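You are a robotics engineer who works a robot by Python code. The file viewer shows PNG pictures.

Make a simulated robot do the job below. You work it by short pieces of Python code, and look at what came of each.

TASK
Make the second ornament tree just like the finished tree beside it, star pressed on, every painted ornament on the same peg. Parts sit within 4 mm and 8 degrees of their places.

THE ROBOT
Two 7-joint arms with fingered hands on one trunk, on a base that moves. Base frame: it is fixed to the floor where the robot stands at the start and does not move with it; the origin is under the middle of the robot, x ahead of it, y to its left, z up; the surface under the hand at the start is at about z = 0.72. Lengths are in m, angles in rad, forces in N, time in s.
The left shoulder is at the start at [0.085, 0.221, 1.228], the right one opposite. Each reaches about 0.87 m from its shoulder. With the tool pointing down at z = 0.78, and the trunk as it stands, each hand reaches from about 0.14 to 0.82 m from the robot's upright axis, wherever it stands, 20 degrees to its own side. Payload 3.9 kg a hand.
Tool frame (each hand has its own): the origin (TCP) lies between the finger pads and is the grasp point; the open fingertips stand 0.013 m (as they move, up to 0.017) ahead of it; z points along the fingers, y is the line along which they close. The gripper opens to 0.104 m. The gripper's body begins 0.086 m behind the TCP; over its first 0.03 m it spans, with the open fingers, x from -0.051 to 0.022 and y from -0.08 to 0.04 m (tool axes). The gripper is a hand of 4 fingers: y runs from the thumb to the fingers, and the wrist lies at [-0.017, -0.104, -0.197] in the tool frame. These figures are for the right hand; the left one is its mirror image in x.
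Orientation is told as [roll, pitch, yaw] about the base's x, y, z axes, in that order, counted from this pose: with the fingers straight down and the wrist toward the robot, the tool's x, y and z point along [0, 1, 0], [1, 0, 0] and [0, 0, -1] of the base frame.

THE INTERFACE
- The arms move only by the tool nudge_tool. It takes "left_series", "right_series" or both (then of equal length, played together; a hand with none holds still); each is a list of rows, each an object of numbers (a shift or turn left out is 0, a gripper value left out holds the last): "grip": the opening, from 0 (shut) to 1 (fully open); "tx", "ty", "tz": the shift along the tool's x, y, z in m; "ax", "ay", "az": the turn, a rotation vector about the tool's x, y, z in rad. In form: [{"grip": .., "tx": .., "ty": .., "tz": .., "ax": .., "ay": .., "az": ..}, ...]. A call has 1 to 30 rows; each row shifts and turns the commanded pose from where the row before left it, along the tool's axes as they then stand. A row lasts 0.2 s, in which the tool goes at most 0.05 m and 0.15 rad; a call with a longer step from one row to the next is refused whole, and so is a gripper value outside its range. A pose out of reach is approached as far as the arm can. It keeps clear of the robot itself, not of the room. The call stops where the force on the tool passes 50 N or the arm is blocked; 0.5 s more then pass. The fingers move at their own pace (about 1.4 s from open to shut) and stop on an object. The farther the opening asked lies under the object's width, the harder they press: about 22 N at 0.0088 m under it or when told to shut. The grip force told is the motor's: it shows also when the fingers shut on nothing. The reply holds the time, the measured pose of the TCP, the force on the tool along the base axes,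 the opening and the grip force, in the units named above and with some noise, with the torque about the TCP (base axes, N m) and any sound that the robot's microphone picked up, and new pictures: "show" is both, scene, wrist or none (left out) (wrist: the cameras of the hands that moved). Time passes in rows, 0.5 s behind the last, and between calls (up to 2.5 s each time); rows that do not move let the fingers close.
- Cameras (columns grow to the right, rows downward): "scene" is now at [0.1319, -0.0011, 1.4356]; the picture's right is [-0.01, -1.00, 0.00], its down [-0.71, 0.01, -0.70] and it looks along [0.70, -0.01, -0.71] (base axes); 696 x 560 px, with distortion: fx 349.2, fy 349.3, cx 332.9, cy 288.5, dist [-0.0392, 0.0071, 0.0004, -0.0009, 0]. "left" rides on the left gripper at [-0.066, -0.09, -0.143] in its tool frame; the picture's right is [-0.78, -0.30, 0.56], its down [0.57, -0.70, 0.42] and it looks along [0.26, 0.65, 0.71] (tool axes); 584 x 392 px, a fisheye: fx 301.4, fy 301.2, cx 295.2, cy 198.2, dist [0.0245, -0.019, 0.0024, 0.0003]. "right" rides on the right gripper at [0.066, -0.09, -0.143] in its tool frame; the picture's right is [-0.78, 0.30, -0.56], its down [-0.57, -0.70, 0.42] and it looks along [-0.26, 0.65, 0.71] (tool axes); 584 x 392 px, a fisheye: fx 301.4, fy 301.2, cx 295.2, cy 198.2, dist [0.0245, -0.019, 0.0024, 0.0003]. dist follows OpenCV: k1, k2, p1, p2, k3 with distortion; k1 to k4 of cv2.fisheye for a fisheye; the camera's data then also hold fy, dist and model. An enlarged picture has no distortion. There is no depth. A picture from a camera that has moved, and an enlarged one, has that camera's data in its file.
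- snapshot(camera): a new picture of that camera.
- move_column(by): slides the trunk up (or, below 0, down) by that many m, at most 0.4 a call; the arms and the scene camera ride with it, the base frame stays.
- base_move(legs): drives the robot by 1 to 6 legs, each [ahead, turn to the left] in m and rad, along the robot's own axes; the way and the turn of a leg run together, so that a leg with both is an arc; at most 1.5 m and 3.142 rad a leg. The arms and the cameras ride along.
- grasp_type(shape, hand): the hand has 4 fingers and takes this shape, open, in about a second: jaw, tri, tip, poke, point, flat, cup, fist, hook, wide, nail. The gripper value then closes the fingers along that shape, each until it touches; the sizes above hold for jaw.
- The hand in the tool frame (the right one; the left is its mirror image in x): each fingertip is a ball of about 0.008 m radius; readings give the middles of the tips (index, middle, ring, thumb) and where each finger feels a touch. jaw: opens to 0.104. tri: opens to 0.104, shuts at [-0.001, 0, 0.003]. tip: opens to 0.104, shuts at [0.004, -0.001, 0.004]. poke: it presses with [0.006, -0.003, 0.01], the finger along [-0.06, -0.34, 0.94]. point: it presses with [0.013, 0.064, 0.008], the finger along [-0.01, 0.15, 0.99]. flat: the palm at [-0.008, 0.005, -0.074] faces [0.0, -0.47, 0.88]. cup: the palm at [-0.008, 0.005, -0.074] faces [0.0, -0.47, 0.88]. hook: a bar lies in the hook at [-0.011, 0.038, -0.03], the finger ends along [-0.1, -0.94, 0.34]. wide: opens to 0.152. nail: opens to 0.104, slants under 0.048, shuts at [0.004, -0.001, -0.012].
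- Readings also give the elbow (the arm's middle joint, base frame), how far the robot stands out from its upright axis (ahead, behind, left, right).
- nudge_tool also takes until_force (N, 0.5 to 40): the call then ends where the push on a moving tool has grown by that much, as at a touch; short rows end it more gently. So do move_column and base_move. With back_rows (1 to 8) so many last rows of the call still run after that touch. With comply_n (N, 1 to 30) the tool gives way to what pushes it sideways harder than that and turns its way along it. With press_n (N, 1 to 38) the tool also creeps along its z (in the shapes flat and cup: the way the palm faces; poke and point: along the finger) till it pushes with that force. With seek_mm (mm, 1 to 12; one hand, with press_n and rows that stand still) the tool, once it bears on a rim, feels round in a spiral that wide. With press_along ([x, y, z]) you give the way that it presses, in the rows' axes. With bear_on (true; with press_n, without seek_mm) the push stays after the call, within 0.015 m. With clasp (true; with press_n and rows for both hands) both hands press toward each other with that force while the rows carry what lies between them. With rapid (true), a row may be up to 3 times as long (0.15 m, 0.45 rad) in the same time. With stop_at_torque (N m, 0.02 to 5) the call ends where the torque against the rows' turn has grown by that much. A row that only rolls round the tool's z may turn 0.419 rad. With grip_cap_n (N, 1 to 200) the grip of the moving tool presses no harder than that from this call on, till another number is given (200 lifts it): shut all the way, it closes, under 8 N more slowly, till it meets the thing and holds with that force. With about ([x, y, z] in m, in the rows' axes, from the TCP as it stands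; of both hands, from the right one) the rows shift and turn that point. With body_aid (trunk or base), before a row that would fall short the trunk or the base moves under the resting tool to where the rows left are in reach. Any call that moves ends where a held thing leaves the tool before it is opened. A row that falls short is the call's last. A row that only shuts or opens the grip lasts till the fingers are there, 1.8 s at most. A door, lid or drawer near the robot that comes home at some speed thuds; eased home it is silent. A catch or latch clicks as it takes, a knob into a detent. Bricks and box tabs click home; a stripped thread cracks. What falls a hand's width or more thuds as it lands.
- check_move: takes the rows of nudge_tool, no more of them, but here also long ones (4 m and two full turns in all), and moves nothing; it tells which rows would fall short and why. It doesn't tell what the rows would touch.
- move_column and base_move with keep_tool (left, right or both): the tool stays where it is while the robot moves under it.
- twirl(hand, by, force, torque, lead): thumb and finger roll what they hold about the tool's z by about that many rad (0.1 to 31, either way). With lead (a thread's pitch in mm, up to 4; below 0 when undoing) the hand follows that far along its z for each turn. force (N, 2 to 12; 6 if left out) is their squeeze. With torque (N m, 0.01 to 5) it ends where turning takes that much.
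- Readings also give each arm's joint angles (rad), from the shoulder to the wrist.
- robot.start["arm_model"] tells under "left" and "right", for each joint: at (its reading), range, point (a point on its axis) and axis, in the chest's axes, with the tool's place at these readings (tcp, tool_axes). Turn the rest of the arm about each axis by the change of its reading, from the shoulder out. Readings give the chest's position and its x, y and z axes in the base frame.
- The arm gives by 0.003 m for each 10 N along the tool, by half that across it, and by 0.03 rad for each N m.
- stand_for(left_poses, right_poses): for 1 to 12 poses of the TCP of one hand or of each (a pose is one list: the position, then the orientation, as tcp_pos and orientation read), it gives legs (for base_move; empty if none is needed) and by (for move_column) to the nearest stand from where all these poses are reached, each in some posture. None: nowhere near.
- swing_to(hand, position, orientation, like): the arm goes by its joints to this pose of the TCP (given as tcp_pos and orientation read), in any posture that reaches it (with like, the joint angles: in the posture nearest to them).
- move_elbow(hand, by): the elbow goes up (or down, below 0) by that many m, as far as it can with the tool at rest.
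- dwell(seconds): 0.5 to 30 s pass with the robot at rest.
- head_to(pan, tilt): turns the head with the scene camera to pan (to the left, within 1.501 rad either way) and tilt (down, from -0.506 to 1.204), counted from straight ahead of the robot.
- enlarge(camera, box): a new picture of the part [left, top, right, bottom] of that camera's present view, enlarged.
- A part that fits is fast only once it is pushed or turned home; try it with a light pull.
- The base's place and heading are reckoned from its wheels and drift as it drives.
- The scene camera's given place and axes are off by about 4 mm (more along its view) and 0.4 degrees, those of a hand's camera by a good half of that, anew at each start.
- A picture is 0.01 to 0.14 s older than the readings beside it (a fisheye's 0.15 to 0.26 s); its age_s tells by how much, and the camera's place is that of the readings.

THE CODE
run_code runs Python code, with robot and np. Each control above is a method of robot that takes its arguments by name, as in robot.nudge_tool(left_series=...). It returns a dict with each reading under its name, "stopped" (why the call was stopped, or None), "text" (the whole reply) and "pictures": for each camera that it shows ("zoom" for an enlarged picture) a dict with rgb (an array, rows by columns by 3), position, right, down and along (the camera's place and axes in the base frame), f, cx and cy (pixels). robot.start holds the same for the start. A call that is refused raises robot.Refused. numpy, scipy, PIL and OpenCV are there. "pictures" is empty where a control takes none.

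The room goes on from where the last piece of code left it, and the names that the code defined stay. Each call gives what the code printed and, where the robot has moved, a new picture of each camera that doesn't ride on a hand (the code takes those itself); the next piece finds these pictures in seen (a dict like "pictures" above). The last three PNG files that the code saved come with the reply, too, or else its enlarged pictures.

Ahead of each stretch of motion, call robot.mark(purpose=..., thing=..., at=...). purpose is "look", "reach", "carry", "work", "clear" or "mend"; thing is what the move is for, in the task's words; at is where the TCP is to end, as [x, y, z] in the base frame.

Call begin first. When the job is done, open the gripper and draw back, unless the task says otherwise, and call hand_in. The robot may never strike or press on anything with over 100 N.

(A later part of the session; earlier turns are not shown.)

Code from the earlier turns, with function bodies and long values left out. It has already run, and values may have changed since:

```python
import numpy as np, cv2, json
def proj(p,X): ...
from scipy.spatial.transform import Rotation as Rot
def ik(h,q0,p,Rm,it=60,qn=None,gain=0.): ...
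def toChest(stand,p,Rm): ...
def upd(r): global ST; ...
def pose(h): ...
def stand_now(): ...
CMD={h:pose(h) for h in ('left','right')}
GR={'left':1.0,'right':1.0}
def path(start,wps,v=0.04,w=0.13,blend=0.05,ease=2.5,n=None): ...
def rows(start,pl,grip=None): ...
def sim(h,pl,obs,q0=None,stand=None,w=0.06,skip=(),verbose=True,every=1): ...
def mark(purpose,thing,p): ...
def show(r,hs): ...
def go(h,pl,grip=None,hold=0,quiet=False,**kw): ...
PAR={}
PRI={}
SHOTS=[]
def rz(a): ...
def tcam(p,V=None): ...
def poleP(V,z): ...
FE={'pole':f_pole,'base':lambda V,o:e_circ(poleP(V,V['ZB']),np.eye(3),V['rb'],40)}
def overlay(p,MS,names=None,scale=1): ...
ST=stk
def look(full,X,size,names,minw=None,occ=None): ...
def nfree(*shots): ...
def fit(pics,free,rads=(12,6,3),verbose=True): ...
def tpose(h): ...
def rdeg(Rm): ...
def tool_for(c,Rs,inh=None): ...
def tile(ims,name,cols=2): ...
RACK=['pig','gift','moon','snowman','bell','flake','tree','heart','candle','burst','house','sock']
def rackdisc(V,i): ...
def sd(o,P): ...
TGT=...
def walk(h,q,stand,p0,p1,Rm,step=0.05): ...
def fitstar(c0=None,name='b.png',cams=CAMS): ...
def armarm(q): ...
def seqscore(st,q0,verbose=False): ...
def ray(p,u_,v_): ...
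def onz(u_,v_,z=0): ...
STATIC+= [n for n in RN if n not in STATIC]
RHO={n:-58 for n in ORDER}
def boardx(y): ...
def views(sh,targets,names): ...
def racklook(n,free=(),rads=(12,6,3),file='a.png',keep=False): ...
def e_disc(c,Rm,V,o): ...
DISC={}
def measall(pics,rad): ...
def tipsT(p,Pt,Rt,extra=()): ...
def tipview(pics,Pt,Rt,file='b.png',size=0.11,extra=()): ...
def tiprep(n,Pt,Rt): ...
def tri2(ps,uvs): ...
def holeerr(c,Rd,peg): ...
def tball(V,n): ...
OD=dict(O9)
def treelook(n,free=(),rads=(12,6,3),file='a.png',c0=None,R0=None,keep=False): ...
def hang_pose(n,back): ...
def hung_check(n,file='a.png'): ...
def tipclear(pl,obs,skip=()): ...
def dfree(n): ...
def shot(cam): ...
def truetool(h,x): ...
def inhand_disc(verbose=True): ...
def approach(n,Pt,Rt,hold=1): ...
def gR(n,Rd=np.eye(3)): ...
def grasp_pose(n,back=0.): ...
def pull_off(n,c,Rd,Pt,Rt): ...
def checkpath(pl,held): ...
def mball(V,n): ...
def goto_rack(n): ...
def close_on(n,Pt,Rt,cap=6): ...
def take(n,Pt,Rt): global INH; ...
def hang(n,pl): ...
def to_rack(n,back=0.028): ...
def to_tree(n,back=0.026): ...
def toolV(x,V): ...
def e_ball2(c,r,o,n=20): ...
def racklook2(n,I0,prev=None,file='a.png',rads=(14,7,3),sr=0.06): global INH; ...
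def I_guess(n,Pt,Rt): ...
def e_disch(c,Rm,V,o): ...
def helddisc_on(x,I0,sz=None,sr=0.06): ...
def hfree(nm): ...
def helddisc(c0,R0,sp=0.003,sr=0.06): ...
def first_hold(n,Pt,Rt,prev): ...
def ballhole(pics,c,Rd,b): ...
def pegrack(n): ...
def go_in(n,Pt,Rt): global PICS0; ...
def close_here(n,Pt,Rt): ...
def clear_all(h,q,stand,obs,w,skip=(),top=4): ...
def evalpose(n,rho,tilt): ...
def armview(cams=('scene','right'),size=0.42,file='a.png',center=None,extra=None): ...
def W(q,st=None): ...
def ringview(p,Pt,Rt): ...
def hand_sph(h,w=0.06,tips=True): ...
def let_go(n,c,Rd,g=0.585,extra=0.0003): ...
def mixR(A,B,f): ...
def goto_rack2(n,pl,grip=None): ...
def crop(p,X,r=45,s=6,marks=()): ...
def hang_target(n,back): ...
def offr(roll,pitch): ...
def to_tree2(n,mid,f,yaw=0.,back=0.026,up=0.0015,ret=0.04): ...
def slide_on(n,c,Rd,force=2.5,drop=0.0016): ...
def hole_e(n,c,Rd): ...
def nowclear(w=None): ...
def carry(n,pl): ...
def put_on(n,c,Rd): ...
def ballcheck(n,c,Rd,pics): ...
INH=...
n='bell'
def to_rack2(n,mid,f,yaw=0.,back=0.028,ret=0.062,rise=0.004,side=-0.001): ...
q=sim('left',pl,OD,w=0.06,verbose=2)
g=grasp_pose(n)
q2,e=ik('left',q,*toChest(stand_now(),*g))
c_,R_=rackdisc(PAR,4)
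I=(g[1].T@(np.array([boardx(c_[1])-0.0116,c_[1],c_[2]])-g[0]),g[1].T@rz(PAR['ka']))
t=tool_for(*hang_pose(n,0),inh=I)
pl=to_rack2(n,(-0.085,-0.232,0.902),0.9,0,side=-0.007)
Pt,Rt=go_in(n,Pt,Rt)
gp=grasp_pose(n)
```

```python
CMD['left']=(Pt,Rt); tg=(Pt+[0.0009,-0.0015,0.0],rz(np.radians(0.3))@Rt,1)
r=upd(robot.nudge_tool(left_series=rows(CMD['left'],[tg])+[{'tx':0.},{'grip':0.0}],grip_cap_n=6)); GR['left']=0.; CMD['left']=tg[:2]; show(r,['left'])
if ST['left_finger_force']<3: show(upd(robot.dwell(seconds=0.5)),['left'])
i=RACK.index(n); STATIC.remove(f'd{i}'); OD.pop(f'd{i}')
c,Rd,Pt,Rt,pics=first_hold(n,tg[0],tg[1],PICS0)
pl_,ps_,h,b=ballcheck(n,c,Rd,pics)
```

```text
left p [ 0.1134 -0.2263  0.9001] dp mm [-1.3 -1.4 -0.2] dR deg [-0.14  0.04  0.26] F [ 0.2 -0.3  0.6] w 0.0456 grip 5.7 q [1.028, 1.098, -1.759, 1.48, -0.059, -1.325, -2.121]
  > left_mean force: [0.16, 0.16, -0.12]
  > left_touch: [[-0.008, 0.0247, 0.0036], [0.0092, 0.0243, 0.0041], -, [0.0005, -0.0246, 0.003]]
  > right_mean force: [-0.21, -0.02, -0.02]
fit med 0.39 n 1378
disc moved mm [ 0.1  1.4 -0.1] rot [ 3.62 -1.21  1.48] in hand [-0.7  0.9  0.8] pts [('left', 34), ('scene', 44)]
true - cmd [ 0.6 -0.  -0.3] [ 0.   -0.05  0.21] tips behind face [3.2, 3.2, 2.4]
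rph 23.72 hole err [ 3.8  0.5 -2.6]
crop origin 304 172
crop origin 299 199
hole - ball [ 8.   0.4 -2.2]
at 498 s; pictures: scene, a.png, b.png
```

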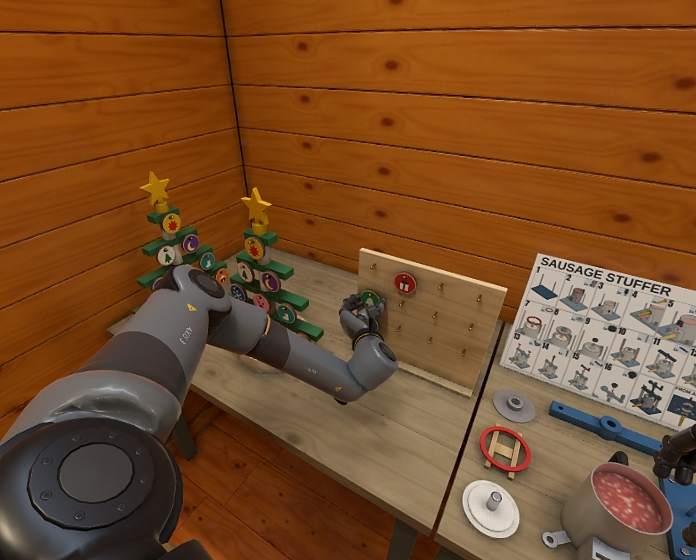

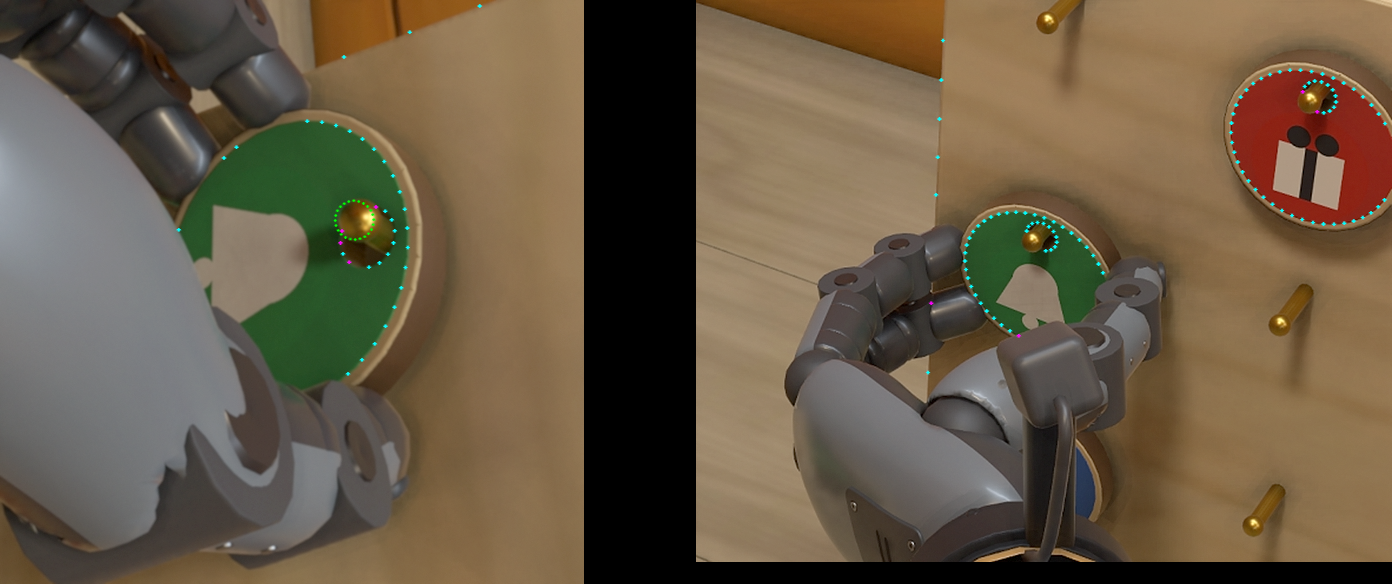

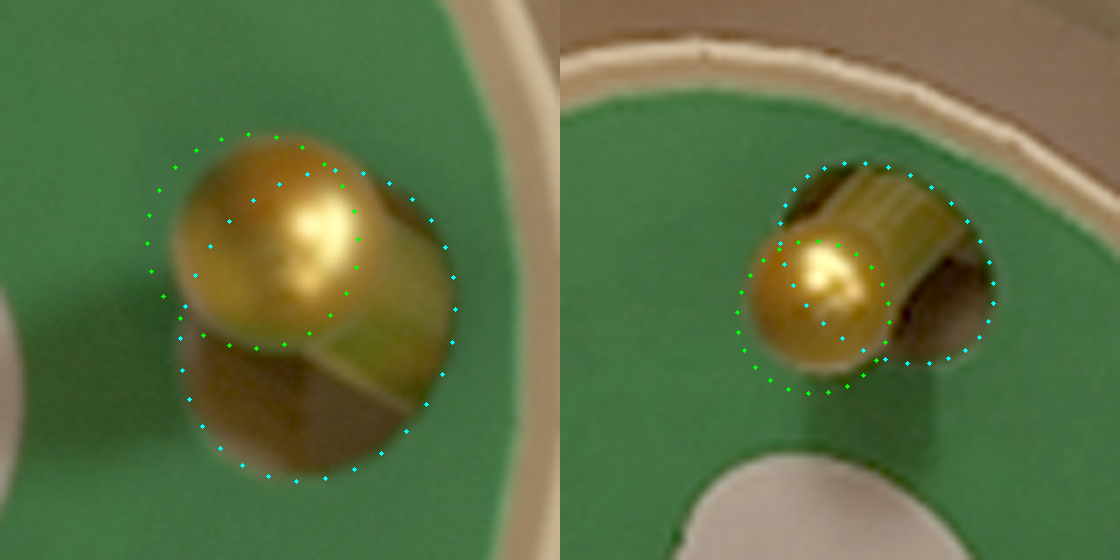

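```python
Xb,res=tri2([pl_,ps_],[(304+279/5-0.5,172+243/5-0.5),(299+(822-560)/7-0.5,199+300/7-0.5)]); print(res,'hole - ball',np.round((h-Xb)*1000,2))
e0=holeerr(c,Rd,pegrack(n)); e1=h-Xb; assert np.hypot(e1[1],e1[2])<0.0033
r=pull_off(n,c+[0,e1[1]-e0[1],e1[2]-e0[2]+0.0001],Rd,Pt,Rt); print(r.get('stopped'))
if not r.get('stopped'):
    I,tb=inhand_disc(); print(np.round(INH[0]*1000,1), rdeg(I[1]@INH[1].T))
    S0=CMD['left']; tp=tool_for(*hang_target(n,0.026)); tp=(tp[0]+[0.0005,0.0,0.0015],tp[1])
    wps=[(np.array([-0.082,S0[0][1]-0.008,S0[0][2]+0.002]),S0[1],0.075),(tp[0]+[-0.04,-0.02,0.012],tp[1],0.035),tp]
    pl=path(S0,wps,v=0.036,ease=3.5); print(checkpath(pl,True)); q=sim('left',pl,OD,w=0.046,verbose=2)
    tp=tool_for(*hang_target(n,0)); q2,e=ik('left',q,*toChest(stand_now(),tp[0]-[0,0,0.0023],tp[1])); print(clear_all('left',q2,stand_now(),OD,0.06,skip=('b0',),top=6), 'rho',np.degrees(np.arctan2(-tp[1][1,1],-tp[1][2,1])))
```

```text
[np.float64(0.02), np.float64(0.02)] hole - ball [ 7.49  0.49 -2.85]
left p [ 0.0915 -0.2276  0.9025] dp mm [-1.3 -2.2 -0.2] dR deg [-0.03  0.03  0.13] F [-0.2  0.3 -0.1] w 0.0455 grip 6.0 q [1.014, 1.147, -1.758, 1.581, -0.08, -1.381, -2.114]
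  > left_touch: [[-0.0083, 0.0258, 0.0042], [0.0089, 0.0244, 0.0043], -, [0.0004, -0.0249, 0.0027]]
None
  in hand mm [-1.2 -0.7 -1. ] tips behind face [4.2, 4.7, 3.7]
[-0.7  0.9  0.8] [1.18 1.4  0.5 ]
rows 19 worst (0.019, 'b0', 30, 18) limit margin 0.36 err 0.0000 self 0.208 q [ 0.67  1.46 -1.97  1.06 -0.74 -0.8  -1.14]
  tips [0.0265, 0.0409, 0.0569, 0.0583, 0.0593, 0.0544, 0.0481, 0.0449, 0.0421, 0.04, 0.0391, 0.0392, 0.0395, 0.0398, 0.0401, 0.034, 0.0174, 0.0069, 0.0031]
  disc [0.0294, 0.0367, 0.0545, 0.0727, 0.0737, 0.0677, 0.0576, 0.048, 0.0431, 0.0428, 0.0427, 0.0431, 0.0435, 0.0438, 0.0441, 0.0381, 0.0211, 0.0086, 0.0044]
   every row is in reach
True
0 [ 0.0879 -0.2256  0.9028] [ 1.01  1.16 -1.76  1.59 -0.09 -1.38 -2.11] (0.042, 'rack', 30) 0.0
1 [ 0.0734 -0.2263  0.903 ] [ 1.    1.19 -1.76  1.65 -0.1  -1.41 -2.1 ] (0.037, 'b0', 32) 0.0
2 [ 0.0493 -0.2274  0.9032] [ 0.98  1.23 -1.77  1.74 -0.12 -1.46 -2.09] (0.036, 'b0', 32) 0.0
3 [ 0.0154 -0.2289  0.9036] [ 0.95  1.28 -1.79  1.85 -0.16 -1.53 -2.07] (0.037, 'b0', 32) 0.0
4 [-0.0184 -0.23    0.9039] [ 0.92  1.33 -1.81  1.96 -0.2  -1.6  -2.04] (0.043, 'b0', 32) 0.0
5 [-0.0511 -0.2226  0.9023] [ 0.89  1.39 -1.83  2.05 -0.25 -1.64 -2.01] (0.051, 'b0', 33) 0.0
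6 [-0.0745 -0.1995  0.8973] [ 0.85  1.46 -1.87  2.08 -0.31 -1.62 -1.96] (0.055, 'b0', 33) 0.0
7 [-0.0825 -0.1676  0.8902] [ 0.82  1.53 -1.89  2.06 -0.36 -1.54 -1.9 ] (0.057, 'b1', 30) 0.0
8 [-0.0831 -0.1345  0.8829] [ 0.81  1.58 -1.91  2.01 -0.4  -1.45 -1.84] (0.056, 'b0', 33) 0.0
9 [-0.0834 -0.1015  0.8757] [ 0.79  1.62 -1.92  1.95 -0.44 -1.37 -1.78] (0.055, 'b0', 33) 0.0
10 [-0.0838 -0.0684  0.8684] [ 0.77  1.65 -1.93  1.87 -0.48 -1.28 -1.71] (0.055, 'b0', 33) 0.0
11 [-0.0841 -0.0353  0.8611] [ 0.75  1.66 -1.95  1.78 -0.52 -1.2  -1.63] (0.05, 'base', 35) 0.0
12 [-0.0845 -0.0022  0.8538] [ 0.73  1.66 -1.96  1.68 -0.57 -1.12 -1.54] (0.042, 'base', 35) 0.0
13 [-0.0848  0.0308  0.8465] [ 0.71  1.65 -1.96  1.57 -0.62 -1.05 -1.45] (0.04, 'base', 35) 0.0
14 [-0.0852  0.0639  0.8392] [ 0.69  1.63 -1.97  1.45 -0.67 -0.98 -1.34] (0.046, 'base', 35) 0.0
15 [-0.0792  0.0959  0.831 ] [ 0.67  1.58 -1.98  1.29 -0.72 -0.91 -1.23] (0.049, 'base', 36) 0.0
16 [-0.0623  0.1111  0.8244] [ 0.67  1.52 -1.98  1.16 -0.73 -0.85 -1.17] (0.033, 'b0', 30) 0.0
17 [-0.0497  0.1173  0.8206] [ 0.67  1.48 -1.97  1.08 -0.73 -0.81 -1.15] (0.021, 'b0', 30) 0.0
18 [-0.0455  0.1194  0.8194] [ 0.67  1.46 -1.97  1.06 -0.74 -0.8  -1.14] (0.018, 'b0', 30) 0.0
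rows 19 worst (0.018, 'b0', 30, 18) limit margin 0.36 err 0.0000 self 0.208 q [ 0.67  1.46 -1.97  1.06 -0.74 -0.8  -1.14]
[(14, 'o_heart', 39), (20, 'base', 36), (25, 'o_flake', 39), (30, 'mbase', 32), (41, 'table', 34), (57, 'b1', 39)] rho -68.18100112139666
at 500 s; pictures: scene, 2376_zoom.png
```

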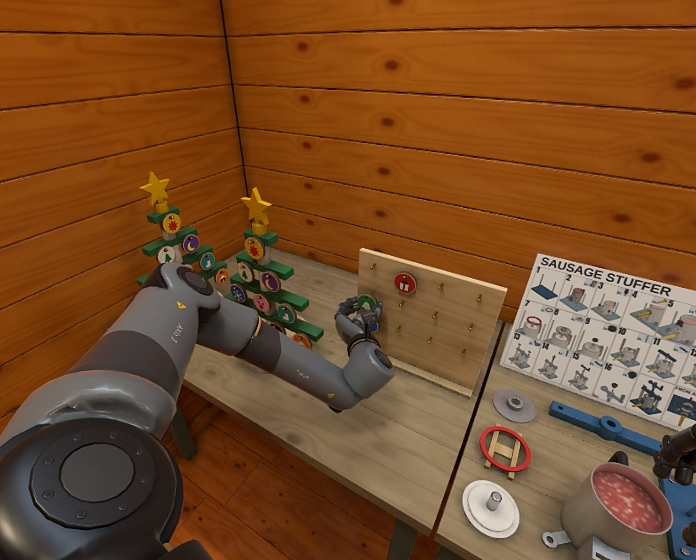

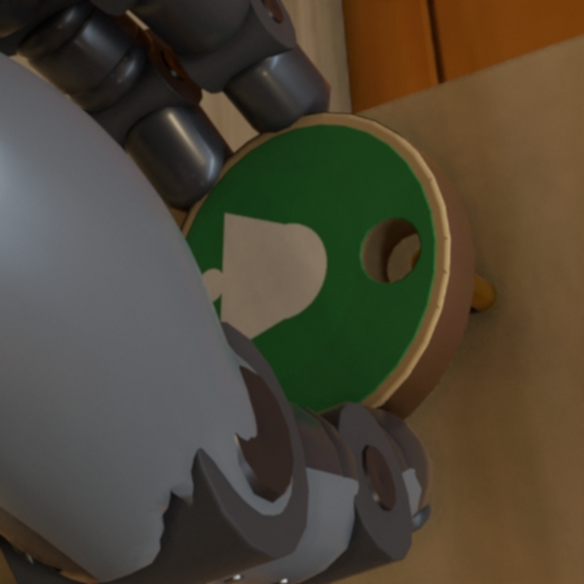

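```python
c,Rd=carry(n,pl)
```

```text
left p [-0.0482  0.1185  0.8184] dp mm [-2.6 -0.9 -1. ] dR deg [ 0.27  0.01 -0.28] F [ 0.9 -0.2  0.1] w 0.0455 grip 6.0 q [0.672, 1.454, -1.993, 1.056, -0.731, -0.812, -1.136]
  > left_touch: [[-0.0078, 0.0248, 0.0043], [0.0092, 0.0232, 0.0046], -, [-0.0002, -0.0251, 0.0034]]
fit med 0.34 n 2649
hole - ball mm [-16.5  -1.7   1.3] depth to go 27.4 rot [ 0.61  1.75 -1.79] sig [0.2, 0.2, 0.1, 7.5, 6.6, 6.5]
  nudges [[-0.0, 0.2, -0.3, -0.3, -0.0, 1.0], [0.6, -0.2, -0.7, -0.9, -0.7, 0.1]] tips behind face [2.2, 2.7, 2.3]
  clear [(36, 'base', 36), (40, 'o_heart', 39), (42, 'mbase', 32), (43, 'o_flake', 39)]
at 504 s; pictures: scene, b.png
```

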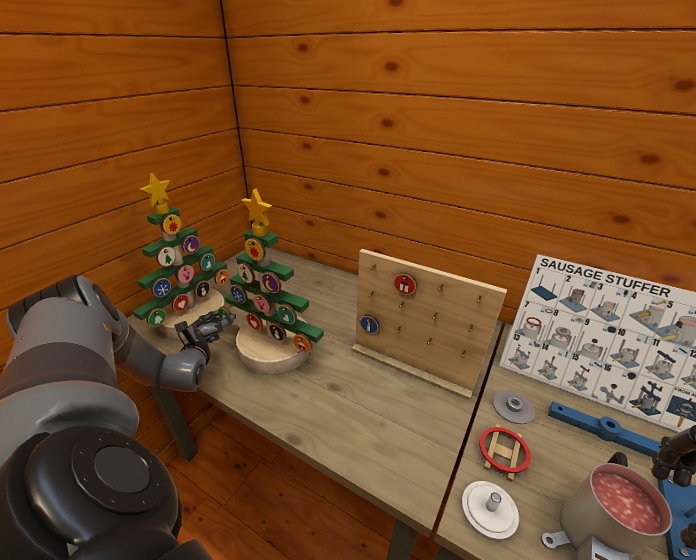

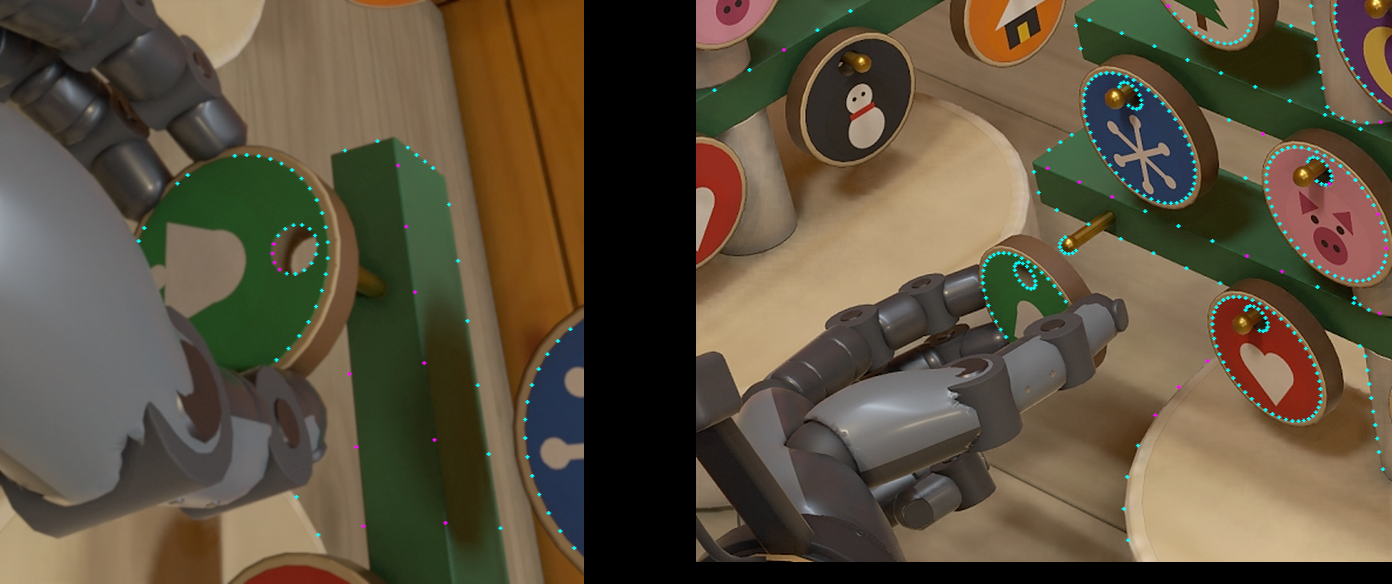

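```python
r,c,Rd=put_on(n,c,Rd); print(r.get('stopped'))
```

```text
left p [-0.0189  0.1186  0.8158] dp mm [-0.8 -1.9 -0.5] dR deg [-0.   0.4 -0.2] F [-1.1 -0.5 -1.4] w 0.0455 grip 6.0 q [0.675, 1.375, -1.967, 0.953, -0.672, -0.77, -1.145]
  > left_touch: [[-0.0083, 0.025, 0.0039], [0.0088, 0.0247, 0.003], -, [0.0005, -0.0256, 0.0028]]
fit med 0.34 n 2675
hole - ball mm [10.5  0.3 -0.8] depth to go -0.1 rot [-0.1   0.17 -0.32] sig [0.2, 0.2, 0.1, 8.0, 6.6, 6.7]
  nudges [[-0.1, -1.0, 1.4, 1.3, -0.8, 0.2], [0.6, -0.2, -0.6, -0.9, -0.4, 0.3]] tips behind face [2.5, 2.9, 1.7]
  clear [(16, 'o_heart', 39), (19, 'base', 36), (26, 'o_flake', 39), (34, 'mbase', 32)]
None
at 506 s; pictures: scene, a.png
```

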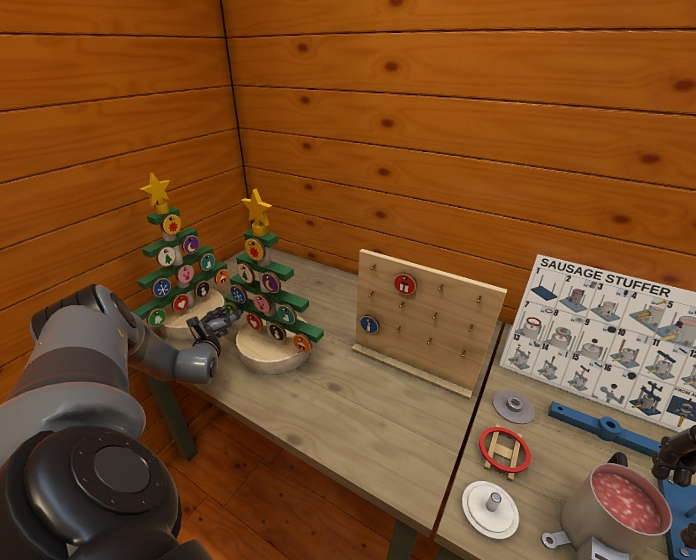

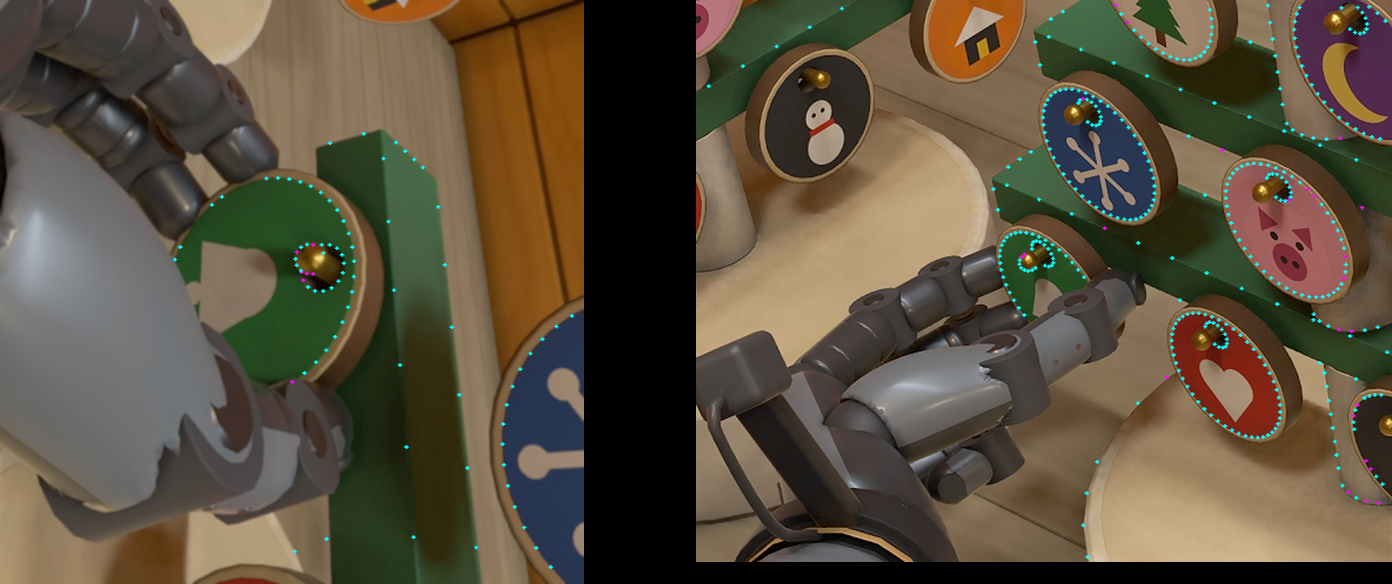

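```python
let_go(n,c,Rd,g=0.575,extra=0.0003); P_,R_=tpose('left')
print([[round(float(sd(OD[k],(P_+R_@np.array(ft))[None])[0]-0.008)*1000,1) for ft in ST['left_fingertips']] for k in ('o_heart','o_bell')])
```

```text
left p [-0.0196  0.1192  0.8155] dp mm [-1.8 -1.   0.5] dR deg [-0.   0.4 -0.2] F [-1.   0.7 -0.7] w 0.0594 grip 0.0 q [0.674, 1.37, -1.965, 0.948, -0.67, -0.77, -1.147]
  > left_mean force: [0.0, 0.23, -0.04]
  > right_mean force: [0.01, -0.03, -0.05]
fit med 0.35 n 2672
hole - ball mm [11.3  0.1 -2.2] depth to go -1.0 rot [ 2.39 -0.34 -0.01] sig [0.2, 0.1, 0.1, 8.0, 5.8, 5.7]
  nudges [[0.1, -0.5, 1.0, -0.2, -1.5, -1.2], [0.7, -0.0, -0.6, -0.6, -0.6, 0.3]] tips behind face [3.5, 3.3, 2.8]
  HUNG bell gap to branch 3.6  side 0.8  below peg 18.7 rot [ 2.39 -0.33 -0.02]
[[82.4, 77.8, 60.2, 10.2], [2.8, 4.3, 49.7, 7.0]]
at 508 s; pictures: scene, c.png
```

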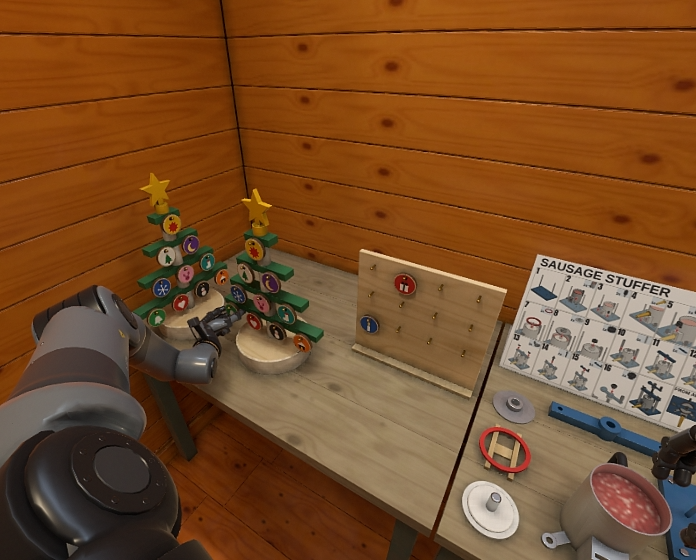

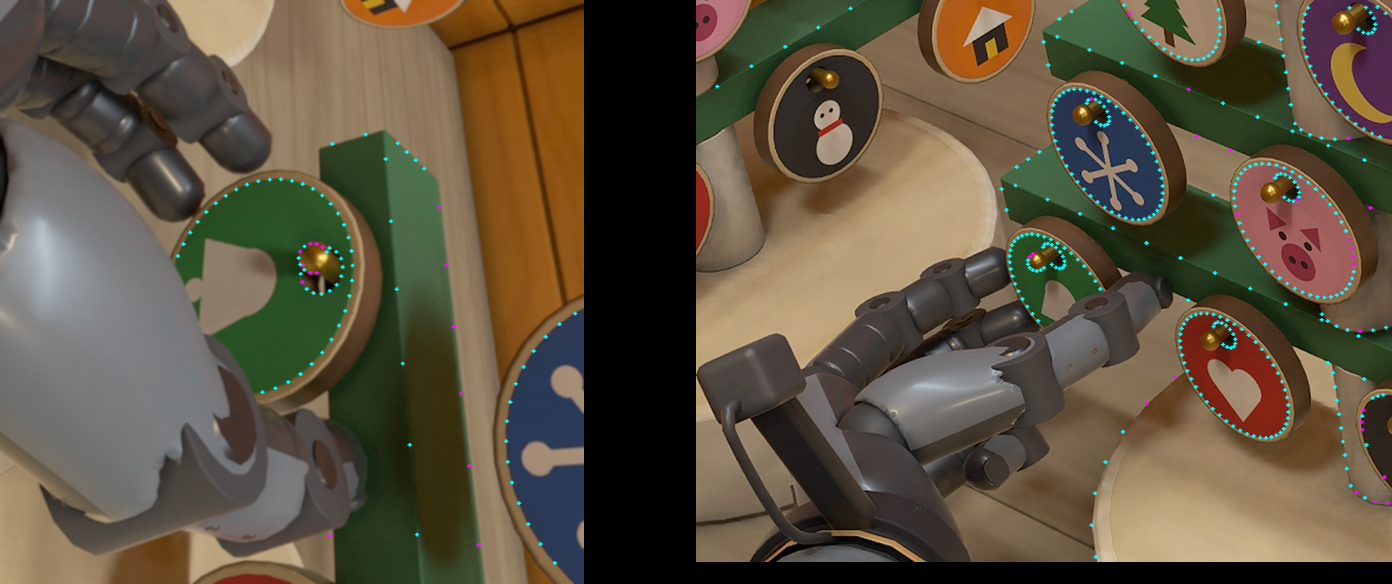

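```python
print(ST['right_width'],GR,pose('right')[0])
S0=CMD['left']; end=(np.array([-0.195,-0.02,0.855]),S0[1])
pl=path(S0,[(S0[0]+[-0.085,0.001,0.003],S0[1],0.05),end],v=0.036,ease=3.5)
q=sim('left',pl,OD,w=0.07,verbose=2); print([tipclear([x],OD)[:2] for x in pl]); print(robot.check_move(left_series=rows(CMD['left'],pl))['text'][:200])
```

```text
0.0528 {'left': 0.575, 'right': 0.5} [-0.1702 -0.737   1.0077]
0 [-0.0226  0.1202  0.8151] [ 0.67  1.37 -1.97  0.95 -0.67 -0.78 -1.14] (-0.001, 'b0', 39) 0.0
1 [-0.0367  0.1204  0.8156] [ 0.66  1.4  -1.97  1.   -0.68 -0.81 -1.14] (0.013, 'b0', 39) 0.0
2 [-0.0603  0.1207  0.8165] [ 0.64  1.45 -1.98  1.08 -0.69 -0.86 -1.13] (0.037, 'b0', 39) 0.0
3 [-0.0923  0.1142  0.8192] [ 0.61  1.53 -1.99  1.21 -0.7  -0.94 -1.14] (0.042, 'table', 34) 0.0
4 [-0.1182  0.095   0.8248] [ 0.61  1.6  -1.99  1.36 -0.7  -1.02 -1.19] (0.047, 'table', 34) 0.0
5 [-0.1371  0.0688  0.8317] [ 0.61  1.65 -2.    1.51 -0.69 -1.1  -1.26] (0.055, 'table', 34) 0.0
6 [-0.1547  0.0418  0.8388] [ 0.6   1.7  -2.    1.64 -0.69 -1.18 -1.31] (0.066, 'table', 40) 0.0
7 [-0.1723  0.0147  0.8459] [ 0.6   1.73 -2.01  1.77 -0.69 -1.26 -1.37] (0.076, 'table', 35) 0.0
8 [-0.1849 -0.0046  0.8509] [ 0.59  1.75 -2.02  1.85 -0.69 -1.31 -1.4 ] (0.082, 'table', 35) 0.0
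9 [-0.1925 -0.0161  0.854 ] [ 0.59  1.76 -2.02  1.9  -0.7  -1.35 -1.42] (0.087, 'table', 35) 0.0
10 [-0.195 -0.02   0.855] [ 0.58  1.77 -2.03  1.91 -0.7  -1.36 -1.43] (0.089, 'table', 35) 0.0
rows 11 worst (-0.001, 'b0', 39, 0) limit margin 0.54 err 0.0000 self 0.232 q [ 0.58  1.77 -2.03  1.91 -0.7  -1.36 -1.43]
[(-0.0133, 'b0'), (-0.0069, 'b0'), (0.0167, 'b0'), (0.0483, 'b0'), (0.0694, 'base'), (0.0701, 'base'), (0.0755, 'base'), (0.086, 'base'), (0.0962, 'base'), (0.1012, 'table'), (0.1022, 'table')]
every row is in reach
left fingertips at the last pose, as now bent (base frame): [[0.442, 0.248, 0.851], [0.44, 0.242, 0.831], [0.371, 0.209, 0.831], [0.422, 0.177, 0.871]]
at 508 s; pictures: scene
```

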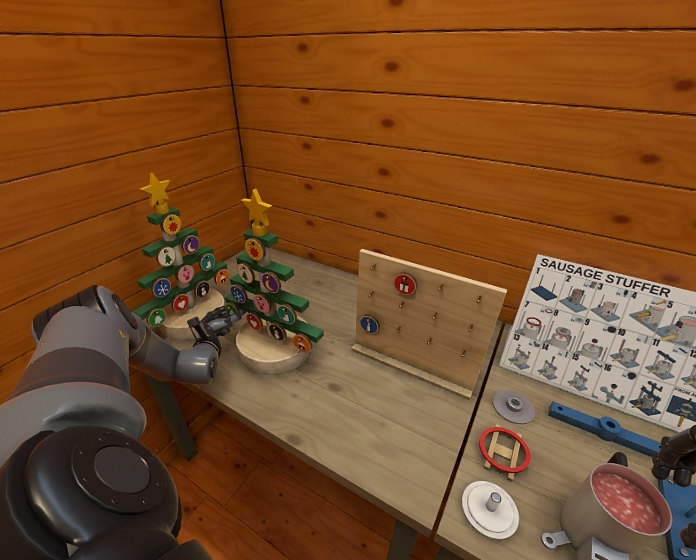

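```python
mark('clear','bell ornament',end[0])
r=go('left',pl,grip=lambda i,N,x:(None if i<3 else 1.0),hold=1); print(r.get('stopped'))
xs=shot('scene'); xl=shot('left')
a=look(xs,(0.0,0.0,0.93),0.46,[],occ={}); b_=look(xs,(-0.027,0.3,0.93),0.44,[],occ={}); l_=look(xl,(-0.02,0.0,0.92),0.36,[],occ={})
tile([(255*(p['rgb']/255.)**0.8).astype(np.uint8) for p in (b_,a)],'a.png',2)
tile([(255*(p['rgb']/255.)**0.8).astype(np.uint8) for p in (xl,l_)],'b.png',2)
```

```text
left p [-0.1968 -0.0208  0.8575] dp mm [-1.8 -0.8  2.5] dR deg [ 0.23  0.03 -0.04] F [ 1.  -0.2  0.1] w 0.0967 grip 0.0 q [0.527, 1.775, -1.967, 1.922, -0.703, -1.36, -1.436]
None
at 511 s; pictures: scene, a.png, b.png
```

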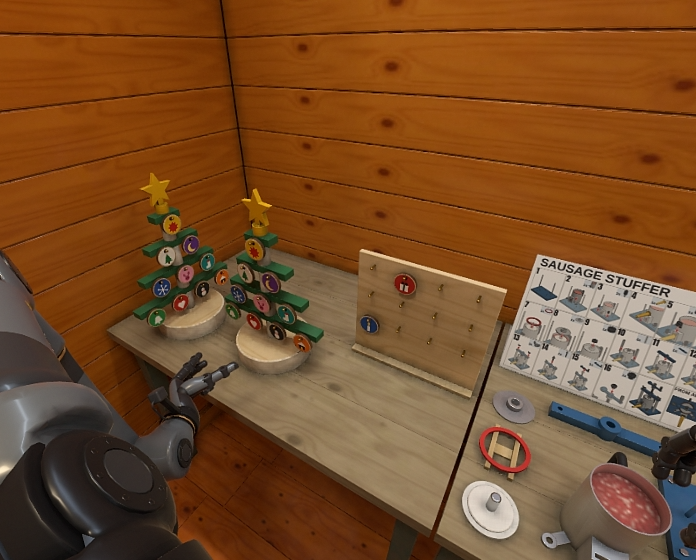

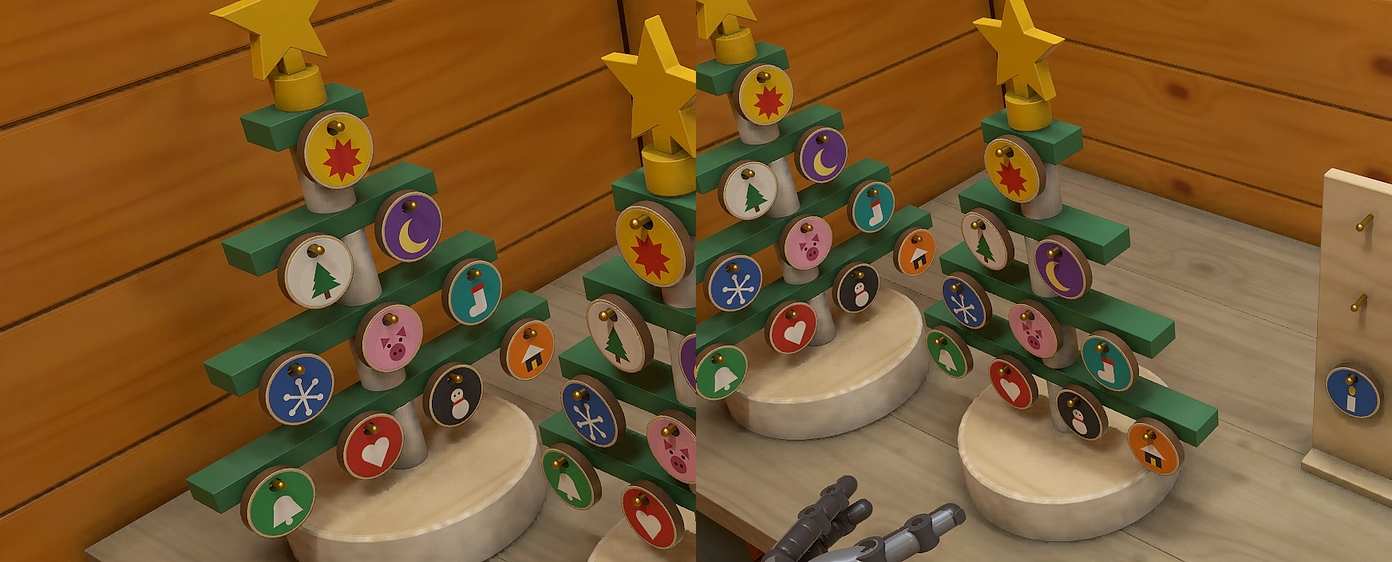

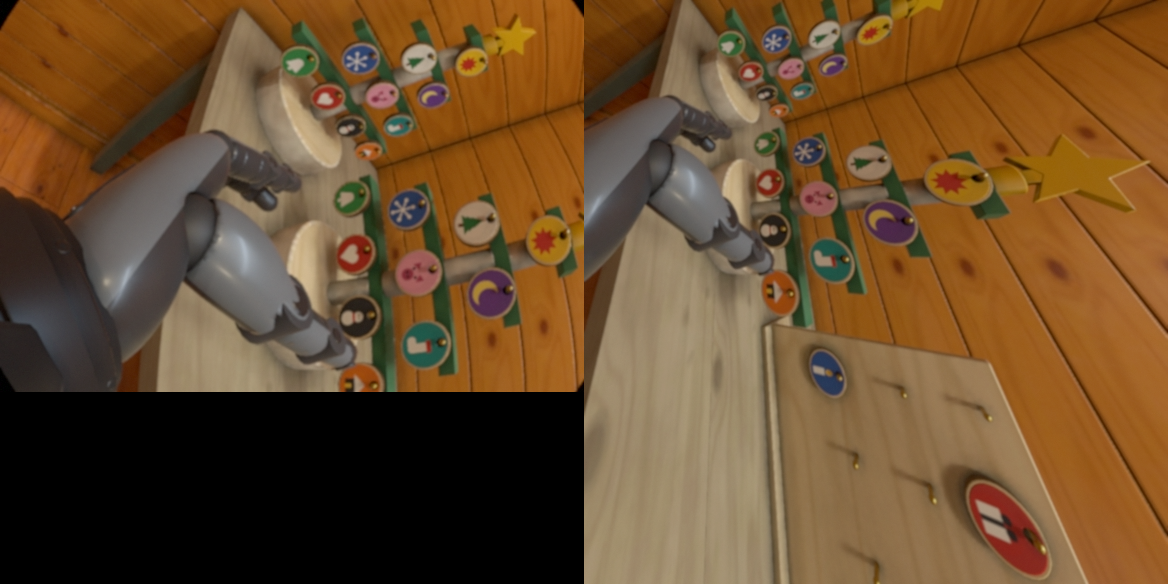

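```python
NAMES=['burst','tree','moon','flake','pig','sock','bell','heart','snowman','house']
print([k for k in PAR if k.startswith('mo_burst')],[PRI[k] for k in PAR if k.startswith('mo_burst')]); print([k for k in FE if k.startswith('m')])
for n_ in NAMES:
    for j in range(6): k=f'o_{n_}{j}'; PRI[k]=(0.,0.003 if j<3 else 0.12)
sh=[shot(c_) for c_ in ('left','scene')]
pics=views(sh,[(poleP(PAR,0.93),0.48,'s'),((-0.02,0.3,0.92),0.42,'s'),((0.115,-0.34,0.88),0.42,'s'),(poleP(PAR,1.08),0.16,'s'),((-0.02,0.3,0.92),0.4,'l'),((-0.02,0.02,0.9),0.3,'l')],STATIC)
for x in sh:
    for n_ in NAMES:
        X=DISC['o_'+n_](PAR)[0]+[0,0,0.003]; q=tcam(x); uv=proj(q,X)[0]; Wd,Hd=(696,560) if x['cam']=='scene' else (584,392)
        if 10<uv[0]<Wd-10 and 10<uv[1]<Hd-5:
            pics.append(look(x,X,0.085,['o_'+n_,f't{TGT[n_][0]}'],minw=50))
free=nfree(*sh)+[f'o_{n_}{j}' for n_ in NAMES for j in range(6)]+[f't{k}{a}' for k in (0,1,2,3,'s') for a in 'xyza']
M,sg=fit(pics,free,(8,5,3,3))
def report():
    for n_ in NAMES:
        c,Rd=DISC['o_'+n_](PAR); Rb=hang_pose(n_,0)[1]; v=Rb.T@(c-tball(PAR,n_)); rr=Rot.from_matrix(Rb.T@Rd)
        print('%-8s gap %.1f side %.1f below %.1f rot'%(n_,(PAR['pd']-0.016-v[0]-PAR['td'])*1000,v[1]*1000,-v[2]*1000),np.round(np.degrees(rr.as_rotvec()),1),'total %.1f'%np.degrees(rr.magnitude()),'sig',[round(float(np.degrees(sg[f'o_{n_}{j}'])),1) for j in (3,4,5)])
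report()
for k in (0,1,2,3,'s'): print(k,[round(float(PAR[f't{k}{a}']),4) for a in 'xyz'],round(float(np.degrees(PAR[f't{k}a'])),2))
print({k:round(float(PAR[k]),4) for k in PAR if k in ('px','py','pa','bx','by','m0z','m1z','m2z','m3z','mz0','mz1','mz2','mz3')})
sp=[p for p in pics[6:] if SHOTS[p['shot']]['cam']=='scene']; lp=[p for p in pics[6:] if SHOTS[p['shot']]['cam']=='left']
tile([overlay(p,M) for p in sp[-10:]],'a.png',5); tile([overlay(p,M) for p in lp[-10:]],'b.png',5)
```

```text
['mo_burst0', 'mo_burst1', 'mo_burst2', 'mo_burst3', 'mo_burst4', 'mo_burst5'] [(0.0, 0.002), (0.0, 0.002), (0.0, 0.002), (0.0, 0.02), (0.0, 0.02), (0.0, 0.02)]
['m0', 'm1', 'm2', 'm3', 'mstar', 'mo_burst', 'mo_tree', 'mo_moon', 'mo_flake', 'mo_pig', 'mo_sock', 'mo_bell', 'mo_heart', 'mo_snowman', 'mo_house']
fit med 0.42 n 4508
burst    gap 2.1 side -0.1 below 19.1 rot [ 0.7 -0.   2.7] total 2.8 sig [0.4, 0.2, 0.2]
tree     gap 3.4 side 1.3 below 19.0 rot [ 3.4 -1.3 -3.2] total 4.8 sig [0.3, 0.2, 0.2]
moon     gap 2.8 side 1.2 below 19.2 rot [ 3.  -0.1 -0.3] total 3.0 sig [0.3, 0.2, 0.2]
flake    gap 4.4 side 0.1 below 19.4 rot [-0.4  0.1 -0. ] total 0.4 sig [0.4, 0.2, 0.2]
pig      gap 3.3 side 0.1 below 19.2 rot [-0.3 -0.1  0.7] total 0.7 sig [0.3, 0.2, 0.2]
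sock     gap 4.8 side -0.3 below 19.5 rot [-1.1  0.1  0.3] total 1.2 sig [0.3, 0.2, 0.2]
bell     gap 3.7 side 0.8 below 19.1 rot [ 2.  -0.1 -0.2] total 2.0 sig [0.5, 0.2, 0.2]
heart    gap 4.5 side -0.8 below 18.9 rot [-4.1  0.5 -0.9] total 4.2 sig [0.4, 0.2, 0.2]
snowman  gap 3.6 side 0.0 below 19.0 rot [ 0.4 -0.9 -1.4] total 1.7 sig [0.4, 0.2, 0.3]
house    gap 3.8 side -0.2 below 19.0 rot [ 0.3 -0.2  0.6] total 0.7 sig [0.3, 0.2, 0.2]
0 [0.0082, 0.003, 0.8253] -0.65
1 [0.0071, 0.0032, 0.8998] -0.49
2 [0.0071, 0.0029, 0.9736] -0.48
3 [0.0078, 0.0026, 1.0473] -0.81
s [0.0081, 0.0031, 1.0668] -1.17
{'px': 0.008, 'py': 0.0028, 'pa': -0.007}
at 513 s; pictures: none, as the robot has not moved
```

```python
print([k for k in PAR if k.startswith('m') and not k.startswith('mo_') and not k.startswith(('mleft','mright','mscene'))])
pm=[]
for x in sh:
    for n_ in NAMES:
        X=DISC['mo_'+n_](PAR)[0] if 'mo_'+n_ in DISC else None
        if X is None: continue
        q=tcam(x); uv=proj(q,X)[0]; Wd,Hd=(696,560) if x['cam']=='scene' else (584,392)
        if 10<uv[0]<Wd-10 and 10<uv[1]<Hd-5: pm.append(look(x,X,0.1,['mo_'+n_,f'm{TGT[n_][0]}'],minw=50))
    pm.append(look(x,(PAR['msx'],PAR['msy'],1.09),0.16,['mstar','m3'],minw=50))
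print(len(pm))
mfree=[k for k in PAR if k in ('mx','my','ma','msx','msy','msz','msa')]
M,sg=fit(pics+pm,free+mfree+[f'mo_{n_}{j}' for n_ in NAMES for j in range(6) if 'mo_'+n_ in DISC],(5,3,3))
Rm_=rz(PAR['ma']); Om=np.array([PAR['mx'],PAR['my'],0]); Rp=rz(PAR['pa']); Op=np.array([PAR['px'],PAR['py'],0])
for n_ in NAMES:
    cm,Rdm=DISC['mo_'+n_](PAR); c,Rd=DISC['o_'+n_](PAR)
    vm=Rm_.T@(cm-Om); v=Rp.T@(c-Op)
    print('%-8s'%n_,'model',np.round(vm*1000,1),'mine',np.round(v*1000,1),'diff %.1f'%(np.linalg.norm(v-vm)*1000),'rot diff %.1f'%np.degrees(Rot.from_matrix((Rm_.T@Rdm).T@(Rp.T@Rd)).magnitude()))
print('star model z',round(PAR['msz'],4),'yaw rel',round(np.degrees(PAR['msa']-PAR['ma']),1),'| mine z',round(PAR['tsz'],4),'yaw rel',round(np.degrees(PAR['tsa']-PAR['pa']),1))
tile([overlay(pics[0] if SHOTS[pics[0]['shot']]['cam']=='scene' else [p for p in pics if SHOTS[p['shot']]['cam']=='scene'][0],M),overlay([p for p in pics if SHOTS[p['shot']]['cam']=='scene'][1],M)],'a.png',2)
tile([overlay([p for p in pics if SHOTS[p['shot']]['cam']=='scene'][3],M),overlay(pm[-1],M)],'b.png',2)
```

```text
['mx', 'my', 'ma', 'msx', 'msy', 'msz', 'msa']
22
fit med 0.38 n 6150
burst    model [ -27.1   -0.5 1037.5] mine [ -26.     0.1 1036.8] diff 1.4 rot diff 2.3
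tree     model [-27.6  38.9 963.6] mine [-27.9  40.6 963.1] diff 1.8 rot diff 4.8
moon     model [-26.9 -39.4 963.2] mine [-27.5 -37.5 962.9] diff 2.0 rot diff 2.7
flake    model [-27.6  77.9 889.1] mine [-28.8  78.7 888.9] diff 1.4 rot diff 0.9
pig      model [-27.1  -0.4 889.3] mine [-27.9   0.7 889.1] diff 1.4 rot diff 0.5
sock     model [-26.9 -78.5 888.8] mine [-29.6 -77.7 888.9] diff 2.8 rot diff 1.7
bell     model [-27.7 116.9 814.8] mine [-26.5 118.4 814.6] diff 1.9 rot diff 1.7
heart    model [-27.3  38.7 814.6] mine [-27.8  38.7 814.9] diff 0.6 rot diff 4.5
snowman  model [-27.2 -39.2 814.6] mine [-27.4 -38.6 814.9] diff 0.7 rot diff 2.1
house    model [ -27.1 -117.   814.5] mine [ -28.  -116.7  814.9] diff 1.0 rot diff 0.4
star model z 1.0664 yaw rel -1.3 | mine z 1.0665 yaw rel -0.8
at 516 s; pictures: a.png, b.png
```

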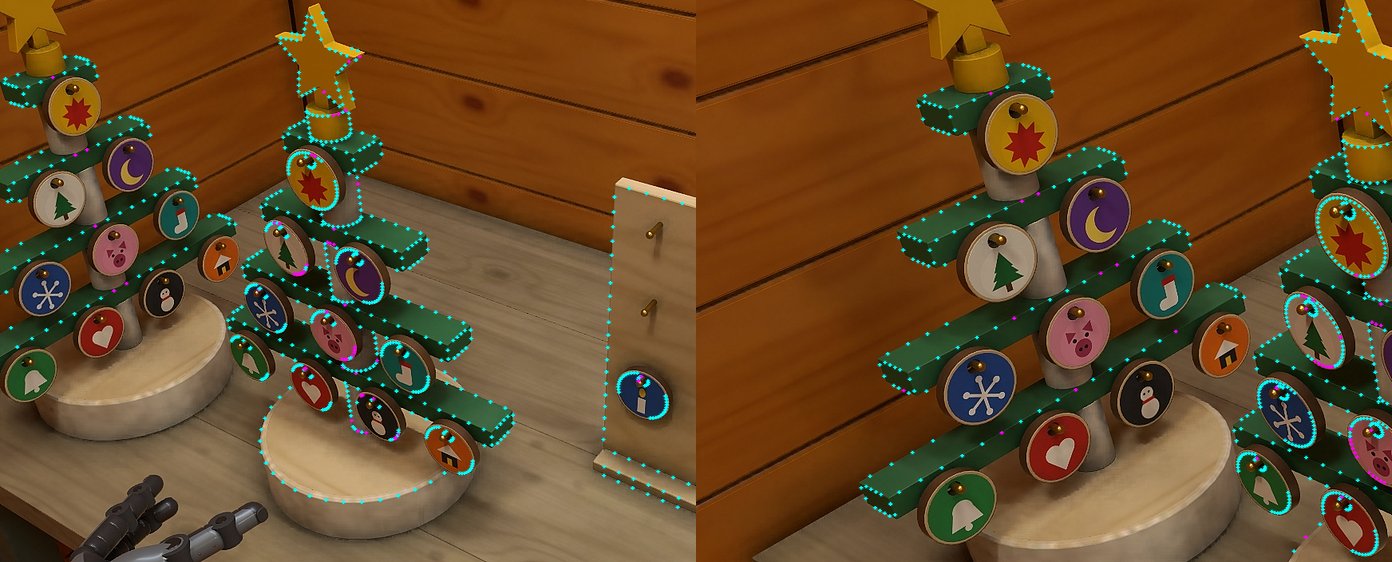

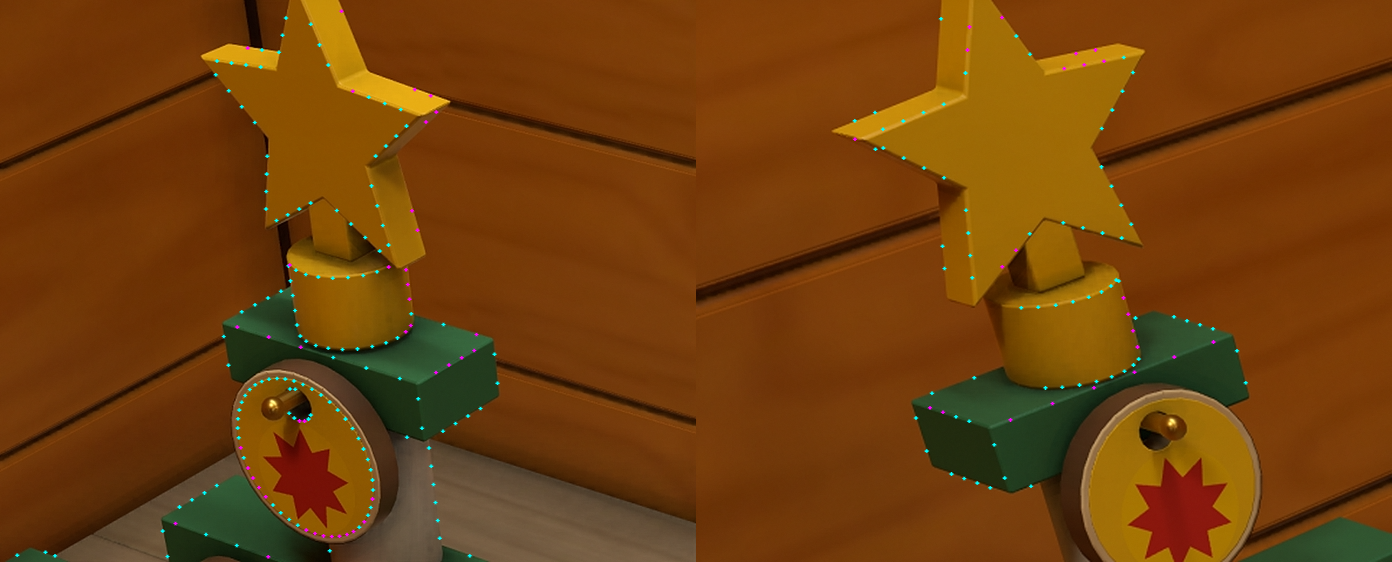

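Request:
hand_in()

```text
Handed in.
```

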